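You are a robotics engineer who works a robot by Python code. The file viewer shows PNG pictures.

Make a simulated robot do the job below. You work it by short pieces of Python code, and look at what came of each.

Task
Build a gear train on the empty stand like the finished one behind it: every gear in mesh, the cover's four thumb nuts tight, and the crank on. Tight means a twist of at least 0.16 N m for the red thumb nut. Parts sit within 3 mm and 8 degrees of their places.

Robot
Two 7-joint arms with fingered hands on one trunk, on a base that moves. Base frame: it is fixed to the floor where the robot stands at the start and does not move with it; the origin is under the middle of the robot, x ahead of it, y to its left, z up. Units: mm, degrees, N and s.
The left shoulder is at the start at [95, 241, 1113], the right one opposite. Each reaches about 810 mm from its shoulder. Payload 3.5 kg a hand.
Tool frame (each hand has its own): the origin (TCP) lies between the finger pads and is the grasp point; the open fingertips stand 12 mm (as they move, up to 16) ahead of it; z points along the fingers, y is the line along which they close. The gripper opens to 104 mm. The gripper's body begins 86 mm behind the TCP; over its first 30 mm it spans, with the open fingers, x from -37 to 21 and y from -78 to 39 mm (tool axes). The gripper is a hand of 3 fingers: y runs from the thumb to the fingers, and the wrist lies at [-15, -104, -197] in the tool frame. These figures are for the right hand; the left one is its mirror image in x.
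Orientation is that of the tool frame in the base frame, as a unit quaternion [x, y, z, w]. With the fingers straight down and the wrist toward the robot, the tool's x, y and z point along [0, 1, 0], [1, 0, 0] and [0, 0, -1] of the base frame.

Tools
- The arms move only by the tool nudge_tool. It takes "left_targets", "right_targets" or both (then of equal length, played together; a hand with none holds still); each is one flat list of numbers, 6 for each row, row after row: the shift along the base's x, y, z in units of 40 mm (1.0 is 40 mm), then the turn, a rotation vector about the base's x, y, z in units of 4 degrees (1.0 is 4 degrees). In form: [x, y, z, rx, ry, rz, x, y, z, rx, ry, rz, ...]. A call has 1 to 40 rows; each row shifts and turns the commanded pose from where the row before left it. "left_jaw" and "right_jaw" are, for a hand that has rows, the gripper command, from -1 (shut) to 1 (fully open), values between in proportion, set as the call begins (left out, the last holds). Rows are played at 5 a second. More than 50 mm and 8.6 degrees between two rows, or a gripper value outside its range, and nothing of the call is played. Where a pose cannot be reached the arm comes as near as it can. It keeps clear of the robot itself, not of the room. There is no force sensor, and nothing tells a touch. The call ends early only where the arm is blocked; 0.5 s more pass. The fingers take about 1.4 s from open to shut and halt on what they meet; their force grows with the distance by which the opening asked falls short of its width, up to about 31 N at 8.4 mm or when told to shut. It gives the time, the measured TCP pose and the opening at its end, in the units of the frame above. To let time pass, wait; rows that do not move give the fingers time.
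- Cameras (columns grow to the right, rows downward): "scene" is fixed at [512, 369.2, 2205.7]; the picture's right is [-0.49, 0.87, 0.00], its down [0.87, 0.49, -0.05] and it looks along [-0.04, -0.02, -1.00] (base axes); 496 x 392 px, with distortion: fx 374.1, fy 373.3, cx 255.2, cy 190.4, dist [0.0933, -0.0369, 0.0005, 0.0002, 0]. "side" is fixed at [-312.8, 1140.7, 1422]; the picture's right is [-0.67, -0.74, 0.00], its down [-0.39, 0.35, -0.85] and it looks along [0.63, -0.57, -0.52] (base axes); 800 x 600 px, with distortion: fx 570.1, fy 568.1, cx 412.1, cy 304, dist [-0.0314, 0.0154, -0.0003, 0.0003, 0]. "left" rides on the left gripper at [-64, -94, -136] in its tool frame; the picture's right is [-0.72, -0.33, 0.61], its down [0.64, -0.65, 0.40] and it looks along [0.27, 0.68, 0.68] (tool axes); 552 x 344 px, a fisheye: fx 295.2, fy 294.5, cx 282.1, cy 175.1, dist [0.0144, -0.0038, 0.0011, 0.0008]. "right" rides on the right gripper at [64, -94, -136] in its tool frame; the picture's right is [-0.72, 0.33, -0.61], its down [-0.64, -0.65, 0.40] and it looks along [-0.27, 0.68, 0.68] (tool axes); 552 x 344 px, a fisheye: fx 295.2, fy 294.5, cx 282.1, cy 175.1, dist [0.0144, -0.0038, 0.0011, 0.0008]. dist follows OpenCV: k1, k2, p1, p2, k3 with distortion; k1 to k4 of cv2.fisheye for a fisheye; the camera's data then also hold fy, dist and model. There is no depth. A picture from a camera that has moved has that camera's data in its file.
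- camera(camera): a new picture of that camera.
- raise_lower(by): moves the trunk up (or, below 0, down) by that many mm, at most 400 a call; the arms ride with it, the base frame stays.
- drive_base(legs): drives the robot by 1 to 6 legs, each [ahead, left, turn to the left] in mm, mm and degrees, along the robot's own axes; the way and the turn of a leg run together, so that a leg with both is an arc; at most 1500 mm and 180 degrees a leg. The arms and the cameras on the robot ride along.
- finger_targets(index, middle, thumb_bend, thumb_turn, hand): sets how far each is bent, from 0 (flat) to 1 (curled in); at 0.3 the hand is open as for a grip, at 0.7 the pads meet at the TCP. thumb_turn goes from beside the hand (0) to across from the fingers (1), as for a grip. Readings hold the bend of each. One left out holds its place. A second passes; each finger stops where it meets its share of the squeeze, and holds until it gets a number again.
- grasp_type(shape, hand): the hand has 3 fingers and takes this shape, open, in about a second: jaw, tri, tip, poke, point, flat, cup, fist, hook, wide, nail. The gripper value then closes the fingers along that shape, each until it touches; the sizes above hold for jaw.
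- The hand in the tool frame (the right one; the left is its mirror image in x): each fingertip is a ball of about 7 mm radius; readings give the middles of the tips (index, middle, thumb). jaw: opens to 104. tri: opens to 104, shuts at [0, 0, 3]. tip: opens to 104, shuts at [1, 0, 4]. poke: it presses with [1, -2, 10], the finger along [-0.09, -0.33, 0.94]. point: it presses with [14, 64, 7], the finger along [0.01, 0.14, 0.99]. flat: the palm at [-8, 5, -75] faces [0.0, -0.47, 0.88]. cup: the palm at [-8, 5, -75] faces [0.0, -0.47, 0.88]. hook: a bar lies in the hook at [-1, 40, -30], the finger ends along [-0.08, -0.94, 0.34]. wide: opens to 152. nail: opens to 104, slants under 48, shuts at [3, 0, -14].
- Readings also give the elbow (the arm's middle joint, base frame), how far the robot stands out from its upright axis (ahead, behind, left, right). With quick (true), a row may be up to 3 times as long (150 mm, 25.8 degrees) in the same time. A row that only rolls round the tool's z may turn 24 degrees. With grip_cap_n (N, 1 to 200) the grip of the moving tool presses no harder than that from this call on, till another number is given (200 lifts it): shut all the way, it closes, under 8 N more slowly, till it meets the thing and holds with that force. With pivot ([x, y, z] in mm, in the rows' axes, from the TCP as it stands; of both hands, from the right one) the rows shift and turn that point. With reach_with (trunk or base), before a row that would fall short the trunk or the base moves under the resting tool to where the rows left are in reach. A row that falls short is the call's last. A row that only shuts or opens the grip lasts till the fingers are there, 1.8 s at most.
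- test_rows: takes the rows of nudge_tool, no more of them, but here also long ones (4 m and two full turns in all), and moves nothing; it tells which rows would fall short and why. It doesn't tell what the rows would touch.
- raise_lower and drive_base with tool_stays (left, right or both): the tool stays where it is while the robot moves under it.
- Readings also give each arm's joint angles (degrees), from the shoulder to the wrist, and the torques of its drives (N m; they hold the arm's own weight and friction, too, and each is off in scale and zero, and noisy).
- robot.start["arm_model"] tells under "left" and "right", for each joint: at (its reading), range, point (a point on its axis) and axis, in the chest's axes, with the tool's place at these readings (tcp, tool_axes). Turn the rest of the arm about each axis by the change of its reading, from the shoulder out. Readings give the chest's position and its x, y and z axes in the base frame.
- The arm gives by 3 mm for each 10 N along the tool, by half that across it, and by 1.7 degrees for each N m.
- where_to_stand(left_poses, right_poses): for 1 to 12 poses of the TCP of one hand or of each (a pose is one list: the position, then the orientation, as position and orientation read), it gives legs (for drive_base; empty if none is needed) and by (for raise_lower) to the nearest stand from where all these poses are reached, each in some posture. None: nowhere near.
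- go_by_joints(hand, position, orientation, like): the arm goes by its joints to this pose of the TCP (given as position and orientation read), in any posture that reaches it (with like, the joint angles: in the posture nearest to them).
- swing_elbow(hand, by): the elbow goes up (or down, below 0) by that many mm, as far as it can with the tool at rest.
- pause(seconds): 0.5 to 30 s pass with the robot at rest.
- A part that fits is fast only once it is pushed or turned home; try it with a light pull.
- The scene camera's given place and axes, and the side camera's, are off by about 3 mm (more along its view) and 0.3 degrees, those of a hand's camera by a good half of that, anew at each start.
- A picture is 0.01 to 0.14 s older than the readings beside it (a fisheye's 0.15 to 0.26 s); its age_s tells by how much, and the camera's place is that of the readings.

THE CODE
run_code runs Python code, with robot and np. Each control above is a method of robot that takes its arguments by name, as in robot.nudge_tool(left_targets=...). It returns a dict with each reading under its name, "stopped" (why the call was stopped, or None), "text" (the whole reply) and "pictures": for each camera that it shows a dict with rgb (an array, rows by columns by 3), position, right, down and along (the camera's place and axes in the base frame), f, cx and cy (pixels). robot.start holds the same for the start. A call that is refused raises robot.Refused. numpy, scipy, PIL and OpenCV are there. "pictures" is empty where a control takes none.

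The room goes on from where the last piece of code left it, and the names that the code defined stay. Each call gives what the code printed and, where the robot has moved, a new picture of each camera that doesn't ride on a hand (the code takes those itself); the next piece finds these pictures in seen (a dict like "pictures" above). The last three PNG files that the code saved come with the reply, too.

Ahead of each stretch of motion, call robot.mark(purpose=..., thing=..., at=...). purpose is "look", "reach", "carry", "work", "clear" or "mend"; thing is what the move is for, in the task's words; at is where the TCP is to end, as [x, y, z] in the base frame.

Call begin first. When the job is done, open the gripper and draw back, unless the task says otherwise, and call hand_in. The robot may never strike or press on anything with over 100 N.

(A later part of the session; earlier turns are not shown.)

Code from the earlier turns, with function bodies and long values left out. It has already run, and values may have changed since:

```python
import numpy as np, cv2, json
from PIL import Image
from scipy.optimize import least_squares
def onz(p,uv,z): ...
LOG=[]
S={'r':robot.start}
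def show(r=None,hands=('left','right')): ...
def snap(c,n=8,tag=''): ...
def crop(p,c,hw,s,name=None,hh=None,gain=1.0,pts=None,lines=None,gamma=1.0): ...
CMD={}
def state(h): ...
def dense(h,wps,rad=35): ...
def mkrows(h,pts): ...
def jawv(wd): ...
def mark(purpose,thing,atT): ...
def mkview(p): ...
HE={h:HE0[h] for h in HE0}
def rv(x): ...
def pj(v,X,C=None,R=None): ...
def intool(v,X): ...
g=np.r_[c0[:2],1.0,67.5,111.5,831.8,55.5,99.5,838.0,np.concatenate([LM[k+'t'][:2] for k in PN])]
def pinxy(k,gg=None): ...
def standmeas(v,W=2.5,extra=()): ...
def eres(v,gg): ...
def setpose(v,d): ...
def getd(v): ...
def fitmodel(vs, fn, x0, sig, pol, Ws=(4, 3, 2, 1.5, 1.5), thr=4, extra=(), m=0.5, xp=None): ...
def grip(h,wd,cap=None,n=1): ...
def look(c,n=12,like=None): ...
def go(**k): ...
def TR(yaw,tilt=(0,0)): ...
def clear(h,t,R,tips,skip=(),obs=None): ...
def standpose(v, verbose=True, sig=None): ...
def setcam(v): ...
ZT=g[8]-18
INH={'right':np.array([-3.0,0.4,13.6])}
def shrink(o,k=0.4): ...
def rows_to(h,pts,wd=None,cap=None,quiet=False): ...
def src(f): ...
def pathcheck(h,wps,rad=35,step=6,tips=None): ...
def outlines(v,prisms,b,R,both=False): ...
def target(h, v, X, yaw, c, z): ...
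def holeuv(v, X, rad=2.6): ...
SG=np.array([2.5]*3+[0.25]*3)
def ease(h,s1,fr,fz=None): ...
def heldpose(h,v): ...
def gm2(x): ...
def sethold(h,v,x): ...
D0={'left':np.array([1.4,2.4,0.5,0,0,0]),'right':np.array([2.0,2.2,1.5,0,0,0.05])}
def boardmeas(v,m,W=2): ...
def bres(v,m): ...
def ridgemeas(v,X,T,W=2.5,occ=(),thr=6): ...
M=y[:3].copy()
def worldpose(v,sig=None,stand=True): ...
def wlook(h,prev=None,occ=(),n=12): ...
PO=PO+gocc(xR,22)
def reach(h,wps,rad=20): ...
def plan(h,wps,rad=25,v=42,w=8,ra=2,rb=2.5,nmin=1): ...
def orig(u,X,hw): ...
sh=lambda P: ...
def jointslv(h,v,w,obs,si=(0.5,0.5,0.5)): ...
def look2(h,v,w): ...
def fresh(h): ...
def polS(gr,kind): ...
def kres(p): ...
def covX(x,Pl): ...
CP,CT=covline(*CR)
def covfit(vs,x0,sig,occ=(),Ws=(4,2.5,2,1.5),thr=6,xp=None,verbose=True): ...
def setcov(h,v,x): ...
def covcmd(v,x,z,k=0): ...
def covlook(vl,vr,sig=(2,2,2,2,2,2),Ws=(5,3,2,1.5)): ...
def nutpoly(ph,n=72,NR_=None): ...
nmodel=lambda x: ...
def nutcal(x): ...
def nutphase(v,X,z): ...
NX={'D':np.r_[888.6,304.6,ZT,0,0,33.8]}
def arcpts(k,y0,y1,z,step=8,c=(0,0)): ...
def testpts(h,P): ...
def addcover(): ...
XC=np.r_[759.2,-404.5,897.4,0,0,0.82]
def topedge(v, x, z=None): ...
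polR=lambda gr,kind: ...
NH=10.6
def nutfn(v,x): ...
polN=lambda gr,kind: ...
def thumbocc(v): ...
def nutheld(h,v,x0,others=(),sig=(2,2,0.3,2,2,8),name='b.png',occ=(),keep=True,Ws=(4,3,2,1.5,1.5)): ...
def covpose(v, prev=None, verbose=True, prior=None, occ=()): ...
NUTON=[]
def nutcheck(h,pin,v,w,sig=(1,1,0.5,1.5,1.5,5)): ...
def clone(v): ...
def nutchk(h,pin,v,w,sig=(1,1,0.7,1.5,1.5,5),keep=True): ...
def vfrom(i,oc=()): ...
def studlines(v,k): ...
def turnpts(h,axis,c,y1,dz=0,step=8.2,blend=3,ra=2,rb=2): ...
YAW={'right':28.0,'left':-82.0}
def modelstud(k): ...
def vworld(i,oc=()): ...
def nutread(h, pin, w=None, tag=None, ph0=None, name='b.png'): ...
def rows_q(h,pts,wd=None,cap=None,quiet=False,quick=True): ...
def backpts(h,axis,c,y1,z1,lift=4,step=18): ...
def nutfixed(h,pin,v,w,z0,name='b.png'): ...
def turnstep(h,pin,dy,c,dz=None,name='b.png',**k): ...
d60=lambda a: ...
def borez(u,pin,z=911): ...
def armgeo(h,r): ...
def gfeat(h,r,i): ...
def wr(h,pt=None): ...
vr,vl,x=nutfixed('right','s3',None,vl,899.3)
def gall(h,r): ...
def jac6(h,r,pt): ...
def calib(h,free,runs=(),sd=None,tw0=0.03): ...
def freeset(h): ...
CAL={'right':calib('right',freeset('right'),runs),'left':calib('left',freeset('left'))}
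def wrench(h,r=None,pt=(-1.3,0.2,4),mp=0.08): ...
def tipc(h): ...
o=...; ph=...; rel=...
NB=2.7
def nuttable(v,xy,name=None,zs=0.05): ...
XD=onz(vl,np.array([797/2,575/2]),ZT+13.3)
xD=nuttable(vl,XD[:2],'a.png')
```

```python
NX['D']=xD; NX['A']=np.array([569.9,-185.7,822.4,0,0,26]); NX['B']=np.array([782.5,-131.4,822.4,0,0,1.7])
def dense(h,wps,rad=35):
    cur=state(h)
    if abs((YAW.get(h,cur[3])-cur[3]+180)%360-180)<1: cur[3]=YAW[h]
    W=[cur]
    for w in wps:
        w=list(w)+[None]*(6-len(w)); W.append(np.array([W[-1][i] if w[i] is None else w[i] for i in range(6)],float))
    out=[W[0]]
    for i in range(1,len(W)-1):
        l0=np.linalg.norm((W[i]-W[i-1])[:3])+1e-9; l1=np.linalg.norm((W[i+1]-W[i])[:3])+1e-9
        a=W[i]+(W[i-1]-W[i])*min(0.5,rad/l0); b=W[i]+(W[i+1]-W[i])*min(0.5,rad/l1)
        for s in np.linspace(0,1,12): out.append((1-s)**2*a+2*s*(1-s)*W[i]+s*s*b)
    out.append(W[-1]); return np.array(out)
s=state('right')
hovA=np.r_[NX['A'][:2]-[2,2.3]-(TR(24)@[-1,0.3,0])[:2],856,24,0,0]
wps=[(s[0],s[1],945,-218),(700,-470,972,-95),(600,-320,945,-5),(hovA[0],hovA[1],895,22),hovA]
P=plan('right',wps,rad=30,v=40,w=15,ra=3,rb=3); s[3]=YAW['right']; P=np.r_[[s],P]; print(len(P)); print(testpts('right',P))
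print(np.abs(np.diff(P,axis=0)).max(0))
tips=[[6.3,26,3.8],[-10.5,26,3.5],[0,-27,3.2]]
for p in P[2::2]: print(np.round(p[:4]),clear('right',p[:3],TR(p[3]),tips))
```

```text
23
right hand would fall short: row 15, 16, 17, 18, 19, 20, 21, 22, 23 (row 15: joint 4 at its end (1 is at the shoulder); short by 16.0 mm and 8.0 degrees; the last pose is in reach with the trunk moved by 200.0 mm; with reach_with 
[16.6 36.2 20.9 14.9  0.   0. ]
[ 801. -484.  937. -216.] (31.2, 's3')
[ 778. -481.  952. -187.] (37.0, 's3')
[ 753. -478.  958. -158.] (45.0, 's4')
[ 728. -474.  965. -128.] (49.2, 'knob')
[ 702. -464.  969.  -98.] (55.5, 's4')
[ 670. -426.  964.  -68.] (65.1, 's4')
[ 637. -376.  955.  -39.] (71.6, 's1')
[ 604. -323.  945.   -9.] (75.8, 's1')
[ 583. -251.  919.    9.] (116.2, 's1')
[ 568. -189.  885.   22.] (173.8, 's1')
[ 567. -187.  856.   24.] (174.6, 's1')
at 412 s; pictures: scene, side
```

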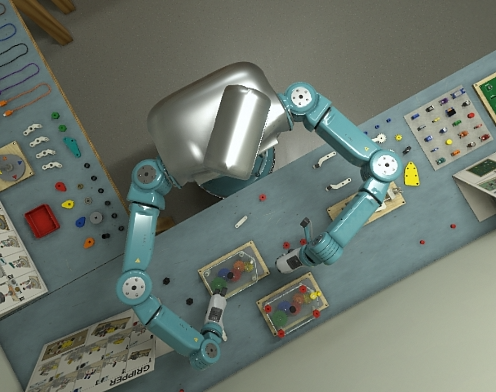

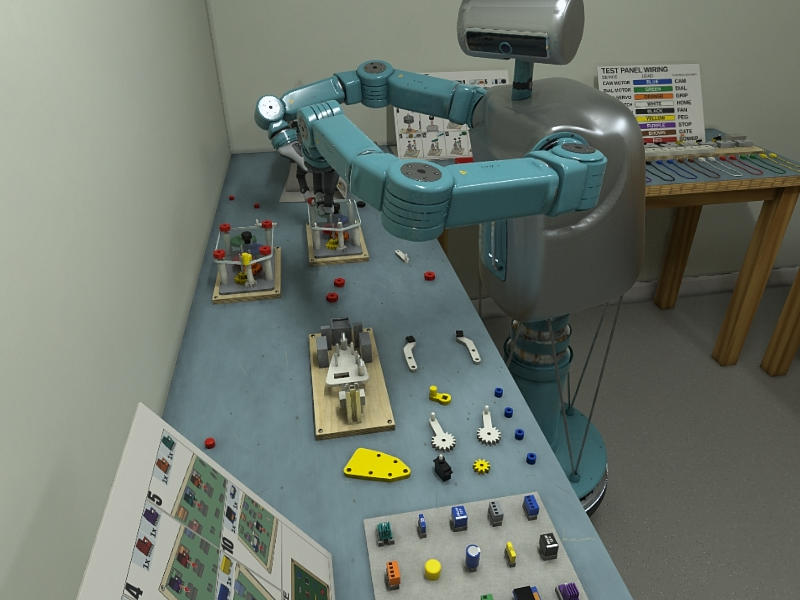

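```python
def findviews(X,maxd=420,red=None):
    out=[]
    for p in LOG:
        if p['cam'] in('left','right'):
            u=mkview(p); setcam(u); setpose(u,D0[u['cam']]); c=pj(u,X)[0]; d=np.linalg.norm(X-u['C'])
            if 10<c[0]<542 and 10<c[1]<334 and d<maxd:
                px=u['p']['img'][int(c[1])-4:int(c[1])+5,int(c[0])-4:int(c[0])+5].reshape(-1,3); y=((px[:,0]>1.8*px[:,2])&(px[:,1]>1.5*px[:,2])&(px[:,0]>70)).mean()
                if y>0.2: out.append((p['id'],int(d),np.round(u['C']).astype(int).tolist(),round(float(y),1)))
    return out
print(findviews(np.array([630,205,828.])))
XM=np.r_[modelstud('p0'),905]; print(XM); print(findviews(XM,380))
```

```text
[(0, 357, [467, 75, 1118], 0.9), (216, 291, [447, 282, 1041], 1.0)]
[ 946.4 -193.7  905. ]
[(62, 370, [654, -388, 1024], 0.8), (83, 363, [601, -106, 977], 0.7), (84, 363, [601, -106, 976], 0.8), (85, 368, [601, -106, 997], 0.8), (94, 288, [716, -131, 1067], 0.5), (96, 288, [716, -131, 1067], 0.5), (98, 288, [716, -131, 1067], 0.5), (100, 288, [716, -131, 1067], 0.6), (102, 288, [715, -131, 1067], 0.5), (104, 288, [716, -131, 1066], 0.5), (108, 288, [716, -131, 1066], 0.5), (119, 288, [716, -131, 1066], 0.6), (121, 288, [716, -131, 1066], 0.5), (123, 288, [716, -131, 1066], 0.5), (125, 288, [716, -131, 1066], 0.5), (127, 300, [745, -73, 1092], 0.6), (152, 289, [719, -129, 1072], 0.2), (155, 289, [719, -129, 1072], 0.3), (157, 289, [719, -129, 1072], 0.2), (159, 288, [719, -129, 1072], 0.3), (161, 288, [719, -129, 1072], 0.3), (207, 368, [683, -366, 1096], 0.7), (209, 359, [688, -361, 1090], 0.6), (211, 352, [687, -359, 1077], 0.6), (230, 274, [848, 40, 1010], 0.7), (232, 274, [848, 40, 1010], 0.7), (251, 262, [698, -253, 966], 0.9), (254, 264, [696, -252, 967], 0.9)]
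at 412 s; pictures: none, as the robot has not moved
```

```python
def rawview(i):
    u=mkview(LOG[i]); setcam(u); setpose(u,D0[u['cam']]); return u
ims=[]
for i in (0,216):
    u=rawview(i); ims.append(crop(u['p'],pj(u,np.array([630,205,828.]))[0],30,8,None,gamma=0.8))
ps=snap('side',24); ims.append(crop(ps,(440,395),20,12,None,gamma=0.8))
ims2=[]
for i in (127,230,251,94):
    u=rawview(i); ims2.append(crop(u['p'],pj(u,XM+[0,0,5])[0],36,5,None,gamma=0.8))
Image.fromarray(np.vstack([np.hstack(ims),np.hstack(ims2)])).save('a.png')
```

```text
at 412 s; pictures: a.png
```

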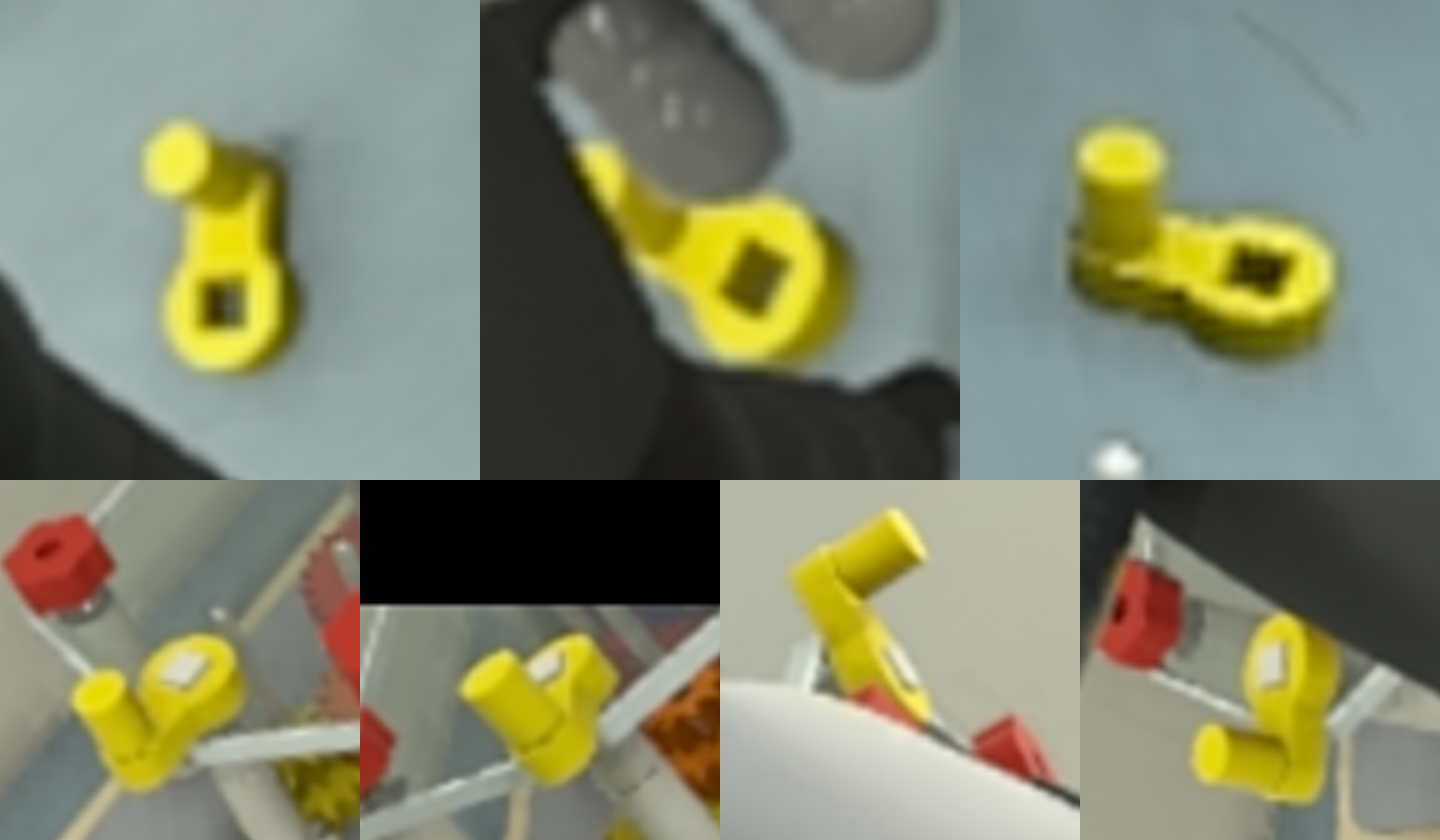

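```python
def two(PL,PR,lw=None,rw=None,cap=None,quick=False,test=False):
    n=max(len(PL),len(PR)); pad=lambda P:np.r_[P,np.repeat(P[-1:],n-len(P),0)]; kw={}; ends={}
    for h,P in (('left',PL),('right',PR)): kw[h+'_targets'],ends[h]=mkrows(h,pad(np.array(P,float)))
    t=robot.test_rows(**kw)['text']
    if test: return n,t
    if 'every row is in reach' not in t: print(t); raise RuntimeError('reach')
    if lw is not None: kw['left_jaw']=jawv(lw)
    if rw is not None: kw['right_jaw']=jawv(rw)
    if cap is not None: kw['grip_cap_n']=cap
    if quick: kw['quick']=True
    r=robot.nudge_tool(**kw); S['r']=r
    for h in ends: CMD[h]=ends[h]
    if r['stopped']: print('STOPPED',r['stopped'])
    for l in r['text'].split('\n'):
        if 'reach' in l or 'block' in l or 'longer' in l: print('  >',l)
    show(r); return r
s=state('right'); s[3]=YAW['right']
hovD=np.r_[NX['D'][:2]-[2,2.3]-(TR(12)@[-1,0.3,0])[:2],856,12,0,0]
wps=[(s[0],s[1],948,-218),(792,-410,968,-110),(768,-245,945,0),(hovD[0],hovD[1],895,10),hovD]
PR=np.r_[[s],plan('right',wps,rad=30,v=38,w=14,ra=3,rb=3)]
hovK=(622.4,207,890,-123,0,0)
PL=plan('left',[(765,-50,985,-90),(680,160,950,-115),hovK],rad=60,v=36,w=8)
print(len(PR),len(PL),two(PL,PR,test=True))
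for i,p in enumerate(PR):
    if i%2==0: print(np.round(p[:4]),clear('right',p[:3],TR(p[3]),tips),'| left',np.round(PL[min(i,len(PL)-1),:4]))
```

```text
23 16 (23, 'every row is in reach\nleft fingertips at the last pose, as now bent (base frame): [[153.0, 633.0, 884.0], [168.0, 641.0, 885.0], [160.0, 637.0, 886.0]]\nright fingertips at the last pose, as now bent (base frame): [[568.0, 555.0, 856.0], [585.0, 551.0, 856.0], [566.0, 525.0, 857.0]]')
[ 804. -485.  908. -226.] (8.1, 'p5') | left [ 774. -204.  988.  -83.]
[ 804. -483.  937. -218.] (31.7, 's3') | left [ 770. -139.  987.  -86.]
[ 801. -466.  952. -191.] (42.8, 'knob') | left [764. -71. 984. -89.]
[ 798. -447.  958. -164.] (41.0, 'knob') | left [746.  -5. 977. -95.]
[ 795. -428.  963. -136.] (41.0, 'knob') | left [ 721.   58.  967. -103.]
[ 791. -403.  965. -109.] (39.3, 'knob') | left [ 695.  121.  956. -110.]
[ 786. -368.  962.  -82.] (39.2, 'knob') | left [ 661.  174.  930. -118.]
[ 780. -326.  956.  -54.] (41.7, 's2') | left [ 627.  203.  895. -122.]
[ 774. -285.  951.  -27.] (51.7, 's2') | left [ 622.  207.  890. -123.]
[ 767. -237.  935.    0.] (81.2, 'shaft') | left [ 622.  207.  890. -123.]
[ 762. -194.  883.   10.] (112.7, 'shaft') | left [ 622.  207.  890. -123.]
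[ 762. -193.  856.   12.] (106.2, 'shaft') | left [ 622.  207.  890. -123.]
at 412 s; pictures: scene, side
```

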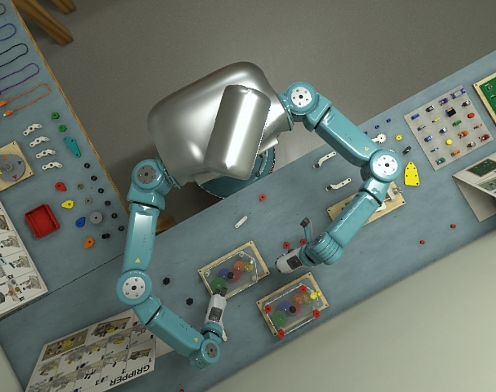

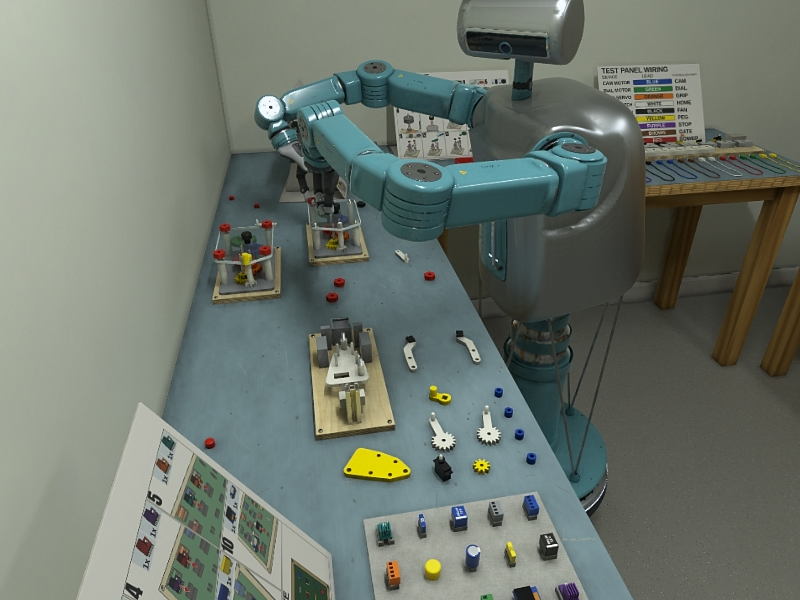

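```python
wps=[(s[0],s[1],950,-226),(792,-410,968,-110),(768,-245,945,0),(hovD[0],hovD[1],895,10),hovD]
PR=np.r_[[s],[s],plan('right',wps,rad=24,v=38,w=14,ra=3,rb=3)]
print(np.round(PR[:6,:4]))
mark('mend','red thumb nut',hovD)
two(PL,PR,lw=40,rw=38,quick=True); YAW.update(right=12.0,left=-123.0)
vr=wlook('right'); x=nuttable(vr,NX['D'][:2],'a.png')
vk=look('left',24); setpose(vk,D0['left']); Image.fromarray(np.hstack([vk['p']['rgb'],vr['p']['rgb']])).save('b.png')
```

```text
[[ 804. -485.  908. -226.]
 [ 804. -485.  908. -226.]
 [ 804. -485.  918. -226.]
 [ 804. -483.  939. -224.]
 [ 803. -475.  950. -211.]
 [ 801. -467.  954. -198.]]
left T [623.5 207.2 886.7] yaw -123.0 tilt [ 0.1 -0.1] w 39.8 elb [ 415.5  328.9 1106.4] q [  85   88  -77  102  124  -97 -107]
right T [ 762.1 -193.1  858.4] yaw 12.5 tilt [-0.1  0.1] w 39.0 elb [ 669.5 -477.1 1188.1] q [ 119    9 -117  113 -124   65  -75]
t 417.6 base T [ 279.8 -208.9] 57.7 chest [ 355.9 -211.7 1115.5] stopped None
right world fit [ 2.92  1.78 -0.92  0.08  0.   -0.01] +- [0.94 0.35 0.47] n 25 83 0 tcp [ 765.   -191.28  857.48]
hole [ 765.1 -192.   833. ] fit [ 765.  -192.2  822.4    0.     0.    16.3] (101, 0.27) in tool [-0.8 -0.2 35.1]
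a.png origin (209, 202) scale 11
at 418 s; pictures: scene, side, a.png, b.png
```

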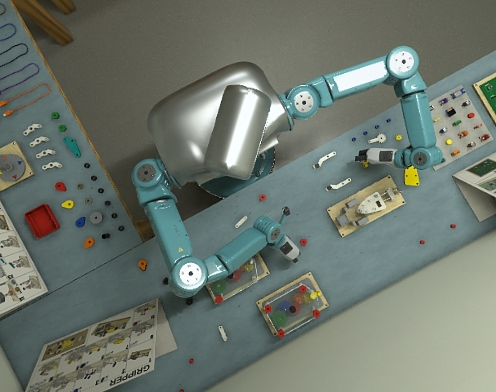

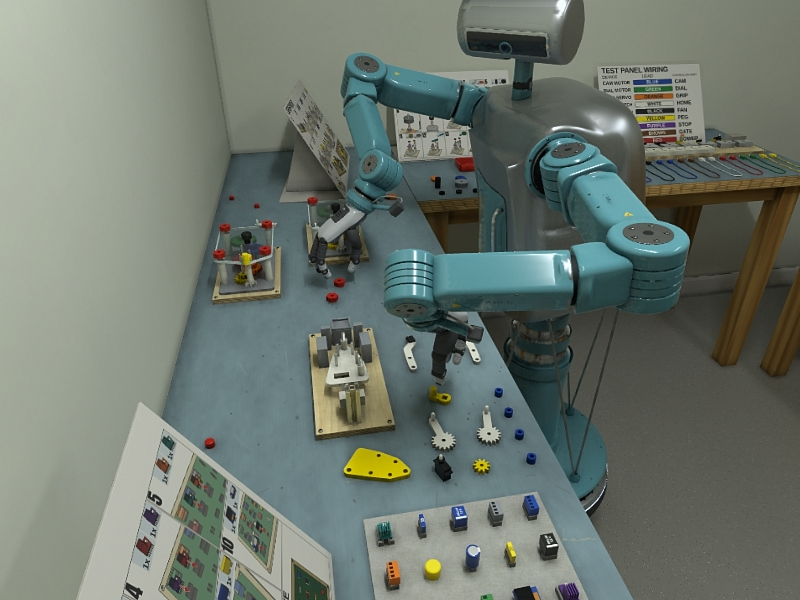

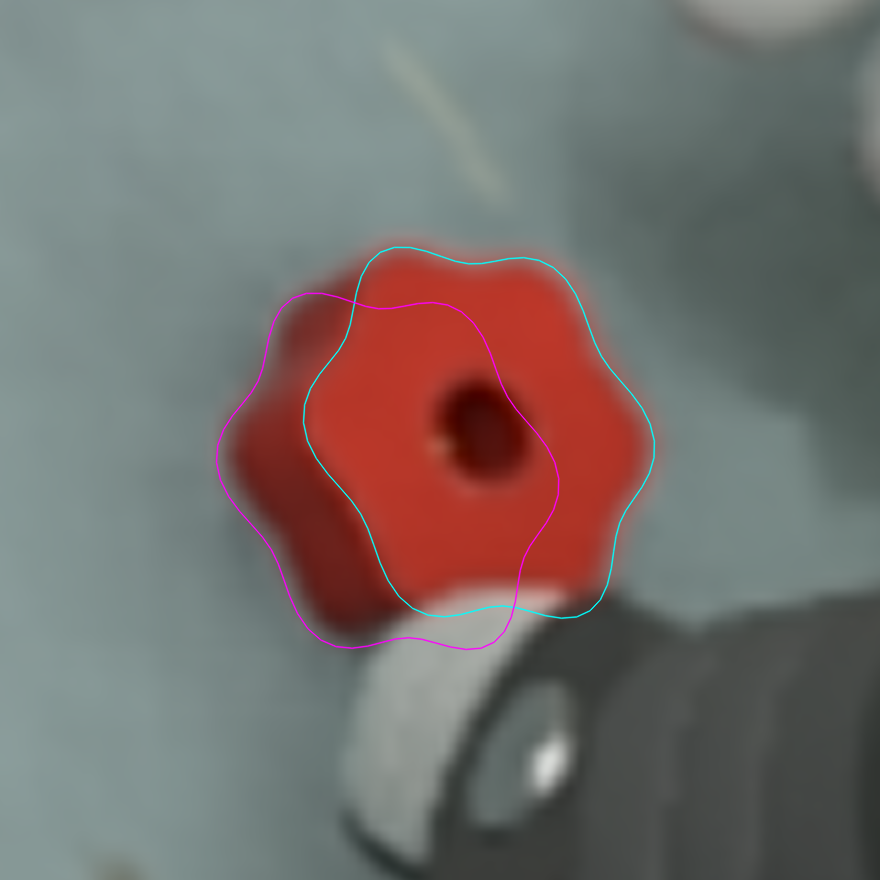

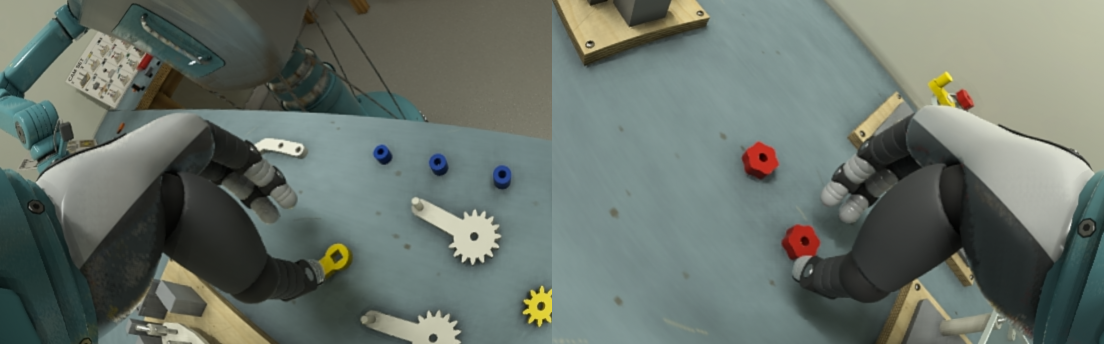

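```python
tg=np.array(target('right',vr,x,12,(-1.0,0.3),ZT+12.4)); s=state('right'); tg[:2]=s[:2]+shrink(tg-s,0.3); print(tg)
rows_to('right',plan('right',[tg],v=12,ra=1.5,rb=2))
vr=wlook('right',vr); x=nuttable(vr,x[:2],'a.png'); wr('right')
```

```text
[ 761.4 -192.8  830.6   12.     0.     0. ]
right T [ 761.2 -193.1  833.6] yaw 12.4 tilt [-0.1  0.1] w 39.0 elb [ 676.3 -479.9 1155.7] q [ 113   10 -117  112 -130   67  -76]
t 419.0 base T [ 279.8 -208.9] 57.7 chest [ 355.8 -211.2 1117.1] stopped None
  right cmd [ 761.4 -192.8  830.6   12.     0.     0. ] err [-0.2 -0.4  3. ] tips [[5.4, 26.0, 4.2], [-11.4, 26.1, 2.7], [-0.2, -26.8, 2.9]]
right world fit [ 1.98  2.65 -0.55  0.05 -0.01 -0.06] +- [1.04 0.34 0.47] n 5 83 0 tcp [ 763.17 -190.49  833.05]
hole [ 764.5 -191.6  833. ] fit [ 764.6 -191.7  822.3    0.     0.    15. ] (117, 0.23) in tool [-1.4  1.2 10.7]
a.png origin (232, 192) scale 11
   F  -0.2  -0.2  -0.7  M -0.01  0.01 twist  0.04 +- 0.06  e7  0.04
at 419 s; pictures: scene, side, a.png
```

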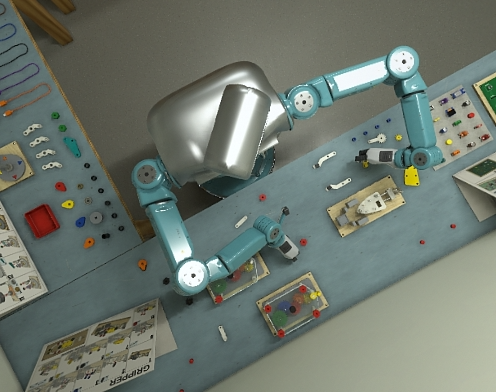

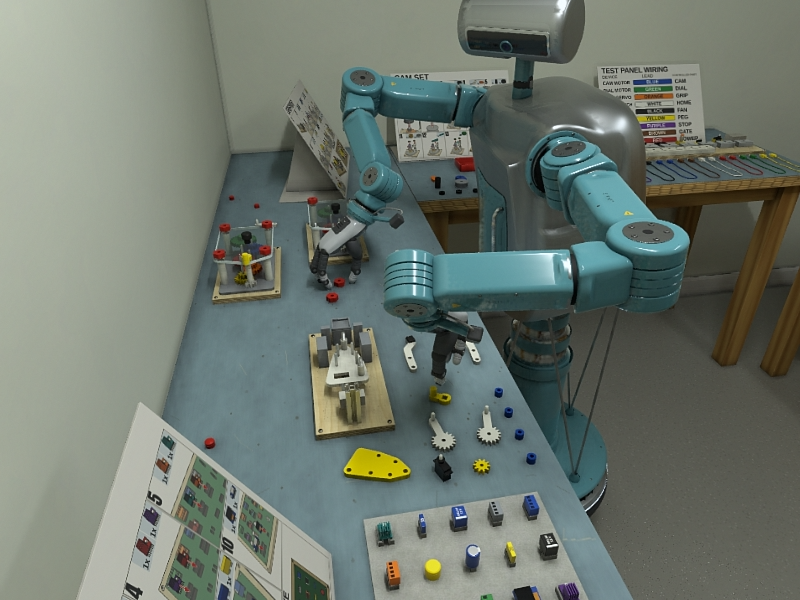

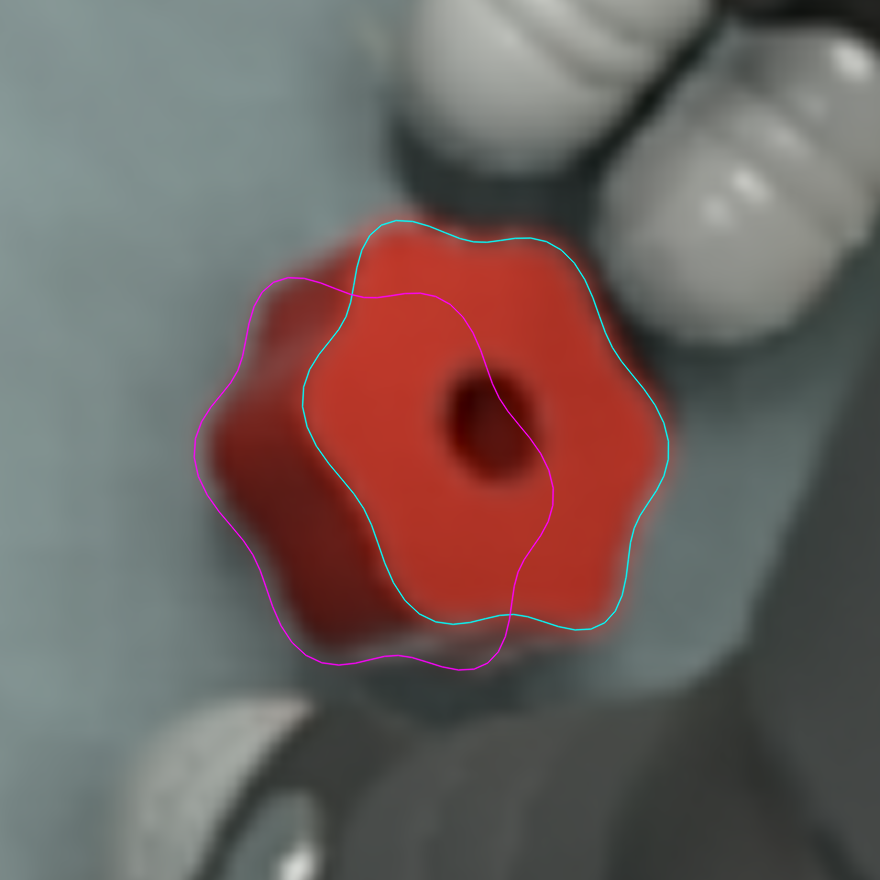

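```python
grip('right',0,cap=8)
vr=wlook('right',vr); x=nuttable(vr,x[:2],'a.png'); sethold('right',vr,x); print(INH['right'],tipc('right'))
def axcmd(k): return pinxy(k)-[1.4,2.3]
def overpin(k,yaw,z,c): return np.r_[axcmd(k)-(TR(yaw)@np.r_[c[0],c[1],0])[:2],z,yaw,0,0]
def rangetest(k,pre,y0,c=(-1.2,0.3)):
    P0=np.array(pre+[overpin(k,y0,912,c)]); res=None
    for y1 in np.arange(y0-370,y0-280,5):
        P=np.r_[P0,[overpin(k,y,912,c) for y in np.linspace(y0,y1,20)[1:]]]; t=testpts('right',P)
        if 'every row' in t: return y0,y1
        res=t
    return y0,res
s=state('right')
for y0 in (30,40,50,60,70):
    print(rangetest('s1',[np.r_[s[:2],900,12,0,0],np.r_[745,-260,935,(12+y0)/2,0,0]],y0))
```

```text
right T [ 761.1 -193.1  833.6] yaw 12.4 tilt [-0.1  0.1] w 20.0 elb [ 676.3 -479.9 1155.7] q [ 113   10 -117  112 -130   67  -76]
t 420.5 base T [ 279.8 -208.9] 57.7 chest [ 355.6 -211.1 1117.1] stopped None
tips [[5.6, 14.3, 3.6], [-10.8, 15.4, 4.4], [0.0, -18.1, 2.3]] bend [0.64, 0.64, 0.61, 1.0]
right world fit [ 2.36  2.67 -0.42  0.05 -0.01 -0.07] +- [0.99 0.34 0.47] n 5 84 0 tcp [ 763.41 -190.44  833.18]
hole [ 761.6 -192.6  833. ] fit [ 761.6 -192.7  822.4    0.     0.    14.9] (81, 0.19) in tool [-1.9 -2.2 10.8]
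a.png origin (230, 197) scale 11
[-1.9 -2.2 10.8] (array([-3.6, -0.8]), np.float64(17.694865348396075))
(30, np.int64(-295))
(40, np.int64(-295))
(50, np.int64(-295))
(60, np.int64(-295))
(70, 'right hand would fall short: row 3 (row 3: joint 7 at its end (1 is at the shoulder); short by 18.0 mm and 5.0 degrees; another posture of the arm reaches the last pose; with reach_with the robot looks for a place from which the r')
at 421 s; pictures: scene, side, a.png
```

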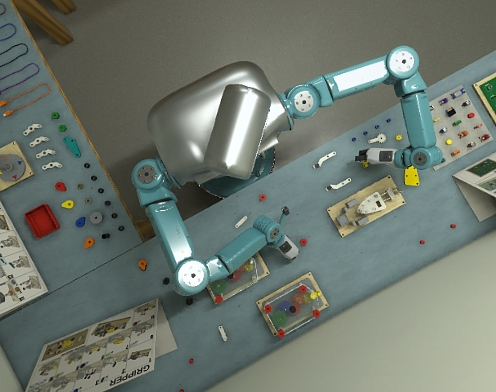

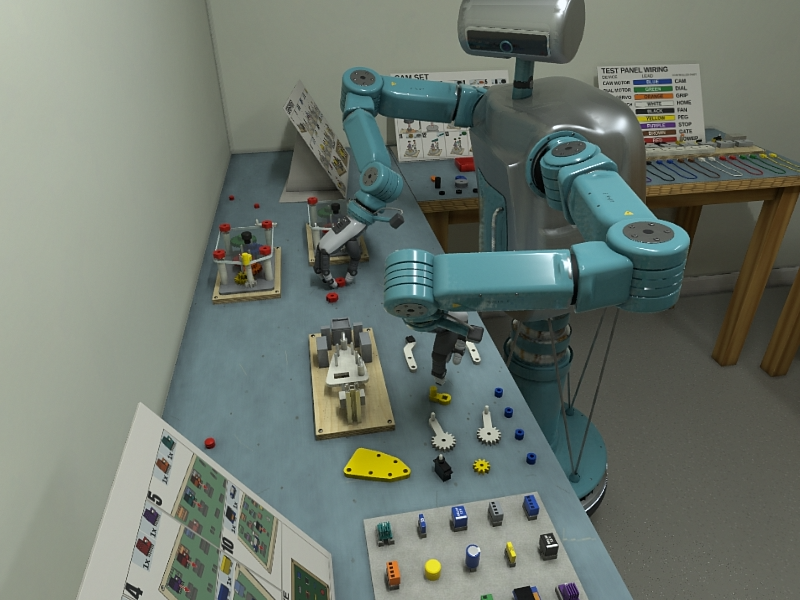

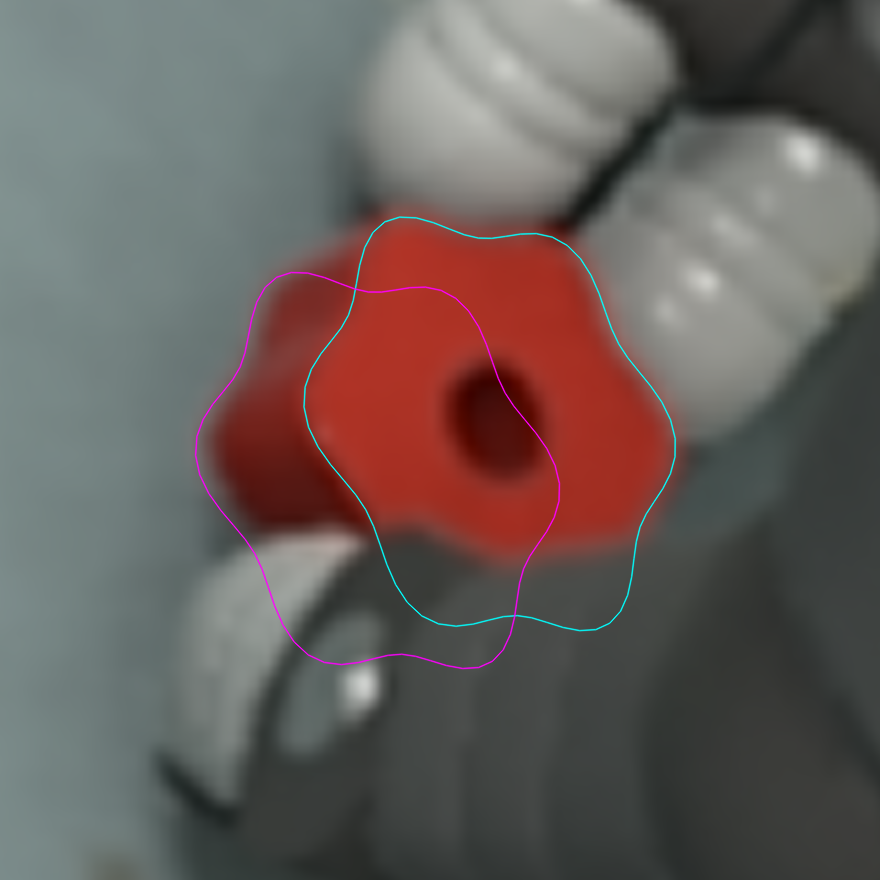

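```python
s=state('right'); hv=overpin('s1',54,921.5,(-1.8,-1.0))
wps=[(s[0],s[1],905,14),(738,-275,942,34),(hv[0],hv[1]+4,938,52),hv]
pathcheck('right',wps,rad=30,step=5)
mark('carry','red thumb nut',hv)
go(R=wps,rad=30,v=34,ra=2.5,rb=3); YAW['right']=54.0
def nuthover(h,pin,v,name='b.png',zsig=0.3):
    oc=[(np.r_[pinxy(pin),899],np.r_[pinxy(pin),925],15)]+[(np.r_[pinxy(k),900],np.r_[pinxy(k),910],14.5) for k in NUTON]
    u=look(h,16); u['occ']=list(PO)+oc; setpose(u,getd(v) if v is not None else D0[h]); standpose(u,sig=SG)
    x=heldpose(h,u); x[5]=nutphase(u,x[:3],x[2]+NH)
    x=nutheld(h,u,x,sig=(2,2,zsig,2,2,8),keep=False,name=None); b=x[:3]; pr_,b,R=nmodel(x)
    print('pin-part',np.round(pinxy(pin)-x[:2],2),'to landing %.1f'%(x[2]-903.4),'tips centre',tipc(h))
    if name: crop(u['p'],pj(u,np.r_[pinxy(pin),903])[0],45,11,name,lines=outlines(u,pr_,b,R,True)+studlines(u,pin),gamma=0.8)
    return u,x
vr,x=nuthover('right','s1',None)
Image.fromarray(vr['p']['rgb']).resize((1104,688)).save('a.png')
```

```text
right [ 761. -193.  831.   12.    0.    0.] q [ 112   10 -117  112 -130   67  -75] e 0.0 elbow [ 674. -479. 1154.] (97.1, 'shaft')
right [ 753. -224.  919.   22.    0.    0.] q [ 124   22 -112  121 -119   62  -91] e 0.0 elbow [ 647. -539. 1211.] (83.9, 'shaft')
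right [ 726. -304.  940.   42.    0.    0.] q [ 130   44 -116  131 -109   47 -125] e 0.0 elbow [ 586. -645. 1212.] (28.9, 'shaft')
right [ 710. -347.  927.   53.    0.    0.] q [ 131   56 -120  133  -99   41 -152] e 0.0 elbow [ 548. -687. 1193.] (17.0, 'shaft')
worst (17.0, 'shaft', array([ 710., -347.,  927.,   53.,    0.,    0.]))
right T [ 711.  -348.2  925.3] yaw 54.0 tilt [-0.2 -0.2] w 18.0 elb [ 545.  -688.4 1188.2] q [ 130   56 -119  133  -99   41 -154]
t 422.9 base T [ 279.8 -208.9] 57.7 chest [ 356.4 -212.  1115.5] stopped None
  right cmd [ 710.1 -348.1  921.5   54.     0.     0. ] err [ 0.8 -0.1  3.8] tips [[6.7, 13.9, 4.3], [-11.3, 14.3, 2.5], [-0.3, -17.3, 2.9]]
  > right joints allow a turn about the tool's z of: [340.0, 0.0]
right stand fit [ 0.36  3.    1.59  0.14 -0.01  0.01] +- [0.7  0.71 1.57] n 111 med 0.15 tcp [ 711.32 -345.17  926.89]
nut [ 712.57 -347.12  915.83   -1.57    0.78   -2.23] +- [0.27 0.16 0.28 0.77 0.46 0.81] (85, 0.17) [85] | in tool [-2.12 -0.86 11.06] top [-2.1  -0.52  0.47]
pin-part [-0.2 -0.5] to landing 12.4 tips centre (array([-2.6, -0.4]), np.float64(17.06496153307687))
b.png origin (209, 198) scale 11
at 423 s; pictures: scene, side, b.png, a.png
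```

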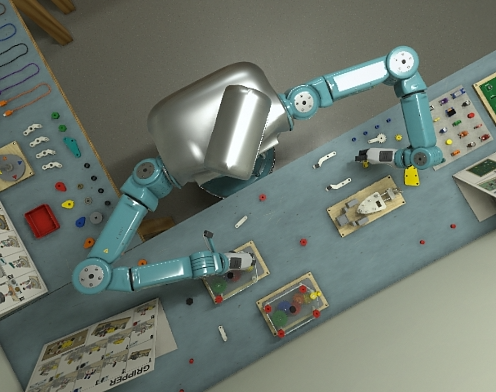

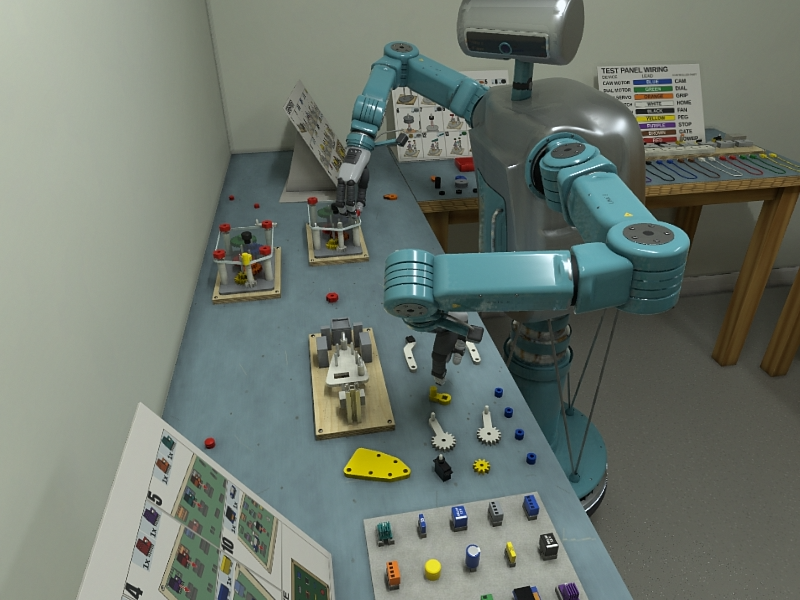

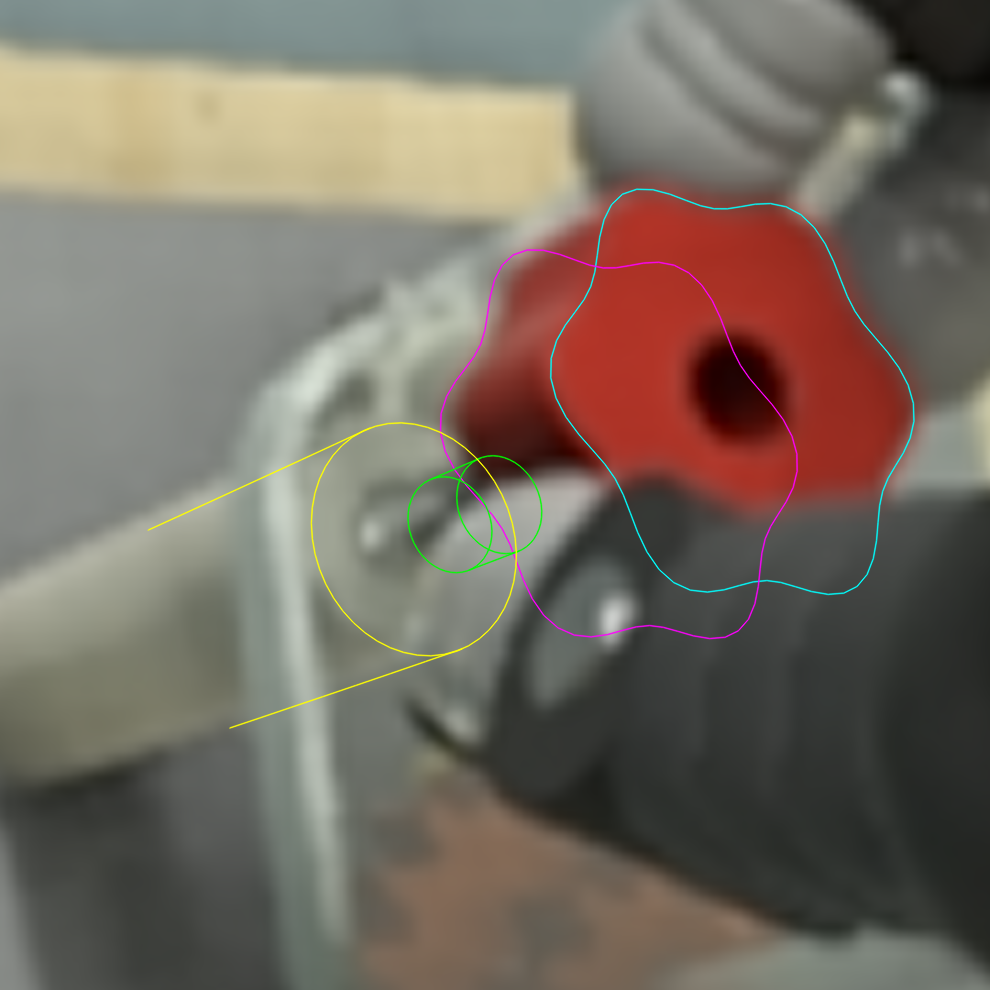

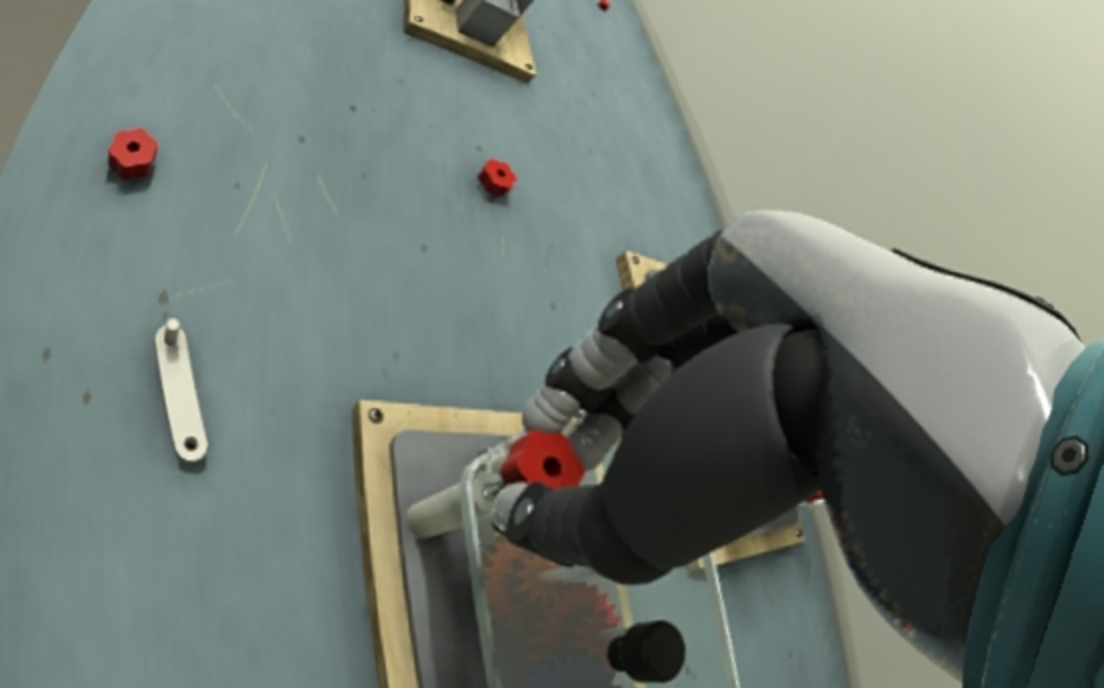

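```python
import copy
def allpose(v,verbose=True):
    h=v['cam']; R=rv([0,0,XC[5]]); X=covX(XC,CP); T=np.c_[CT,np.zeros(len(CT))]@R.T; nocc=[o for o in v['occ'] if o[2]>=14]+[PO[-1]]
    for W in (3,2,1.5,1.5):
        standmeas(v,W); boardmeas(v,M,W); i,q,n=ridgemeas(v,X,T,W=W,occ=nocc)
        def res(d):
            setpose(v,d); e=((pj(v,X[i])-q)*n).sum(1)/1.0 if len(i) else np.zeros(0)
            return np.r_[eres(v,g) if len(v['em'][0]) else [],bres(v,M) if len(v['bm'][0]) else [],e/(1+e**2)**0.3,(d-D0[h])/[1.5,1.5,1.5,0.2,0.2,0.6]]
        r=least_squares(res,getd(v)); setpose(v,r.x)
    sd_=np.sqrt(np.diag(np.linalg.inv(r.jac.T@r.jac)))
    if verbose:
        with np.printoptions(precision=2): print(h,'all fit',r.x,'+-',sd_[:3],'n',len(v['em'][0]),len(v['bm'][0]),len(i),'tcp',v['t'])
    return v
inh=intool(vr,x[:3])
for f in (allpose,worldpose,lambda u:covpose(u,vr,occ=[vr['occ'][-2]])):
    u=mkview(vr['p']); setcam(u); u['occ']=vr['occ']; setpose(u,getd(vr)); u=f(u); b=u['t']+u['Rt']@inh; print('   pin-part',pinxy('s1')-b[:2],'to landing %.1f'%(b[2]-903.4))
```

```text
right all fit [ 0.29  2.98  0.9   0.27 -0.24  0.01] +- [0.19 0.3  0.43] n 111 18 21 tcp [ 711.25 -345.19  926.2 ]
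   pin-part [-0.1 -0.5] to landing 11.7
right world fit [-0.15  2.63  2.72  0.11 -0.05  0.01] +- [0.3  0.31 0.88] n 111 18 0 tcp [ 710.81 -345.54  928.02]
   pin-part [ 0.3 -0.2] to landing 13.6
right pose [ 0.45  3.55  0.41  0.07 -0.24 -0.  ] +- [0.17 0.4  0.33] n 112 20 med 0.12 tcp [ 711.41 -344.62  925.71]
   pin-part [-0.3 -1.1] to landing 11.3
at 423 s; pictures: none, as the robot has not moved
```

```python
def nuthover(h,pin,v,name='b.png',zsig=0.3):
    oc=[(np.r_[pinxy(pin),899],np.r_[pinxy(pin),925],15)]+[(np.r_[pinxy(k),900],np.r_[pinxy(k),910],14.5) for k in NUTON]
    u=look(h,16); u['occ']=list(PO)+oc; setpose(u,getd(v) if v is not None else D0[h]); standpose(u,sig=SG,verbose=False); b1=u['t'].copy(); allpose(u); print('  stand only: tcp',b1)
    x=heldpose(h,u); x[5]=nutphase(u,x[:3],x[2]+NH)
    x=nutheld(h,u,x,sig=(2,2,zsig,2,2,8),keep=False,name=None); b=x[:3]; pr_,b,R=nmodel(x)
    print('pin-part',np.round(pinxy(pin)-x[:2],2),'to landing %.1f'%(x[2]-903.4),'tips centre',tipc(h)); wr(h)
    if name: crop(u['p'],pj(u,np.r_[pinxy(pin),903])[0],45,11,name,lines=outlines(u,pr_,b,R,True)+studlines(u,pin),gamma=0.8)
    return u,x
s=state('right'); s1=s.copy(); s1[2]-=7.5; s1[:2]+=[0,-0.3]
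rows_to('right',ease('right',s1,[0.3,0.7,1.0]))
vr,x=nuthover('right','s1',vr)
```

```text
right T [ 709.5 -347.5  916.5] yaw 54.3 tilt [-0.2 -0.2] w 18.0 elb [ 550.6 -689.1 1185.4] q [ 129   56 -120  133 -100   41 -153]
t 423.8 base T [ 279.8 -208.9] 57.7 chest [ 356.3 -212.  1115.5] stopped None
  right cmd [ 710.1 -348.4  914.    54.     0.     0. ] err [-0.7  0.9  2.5] tips [[6.7, 13.9, 4.3], [-11.3, 13.0, 3.0], [1.5, -16.0, 1.6]]
right all fit [ 2.25  1.77  0.63  0.02 -0.15  0.01] +- [0.31 0.29 0.65] n 110 18 7 tcp [ 711.7  -345.7   917.13]
  stand only: tcp [ 711.7 -345.9  917.5]
nut [ 712.92 -347.7   906.15   -1.86    0.74   -1.69] +- [0.26 0.16 0.28 0.79 0.47 0.84] (78, 0.17) [78] | in tool [-2.09 -0.93 10.99] top [-2.06 -0.56  0.4 ]
pin-part [-0.5  0.1] to landing 2.8 tips centre (array([-1.6, -0.1]), np.float64(16.24890339038432))
   F  -0.2  -0.1   0.3  M  0.02 -0.01 twist  0.07 +- 0.06  e7  0.04
b.png origin (217, 194) scale 11
at 424 s; pictures: scene, side, b.png
```

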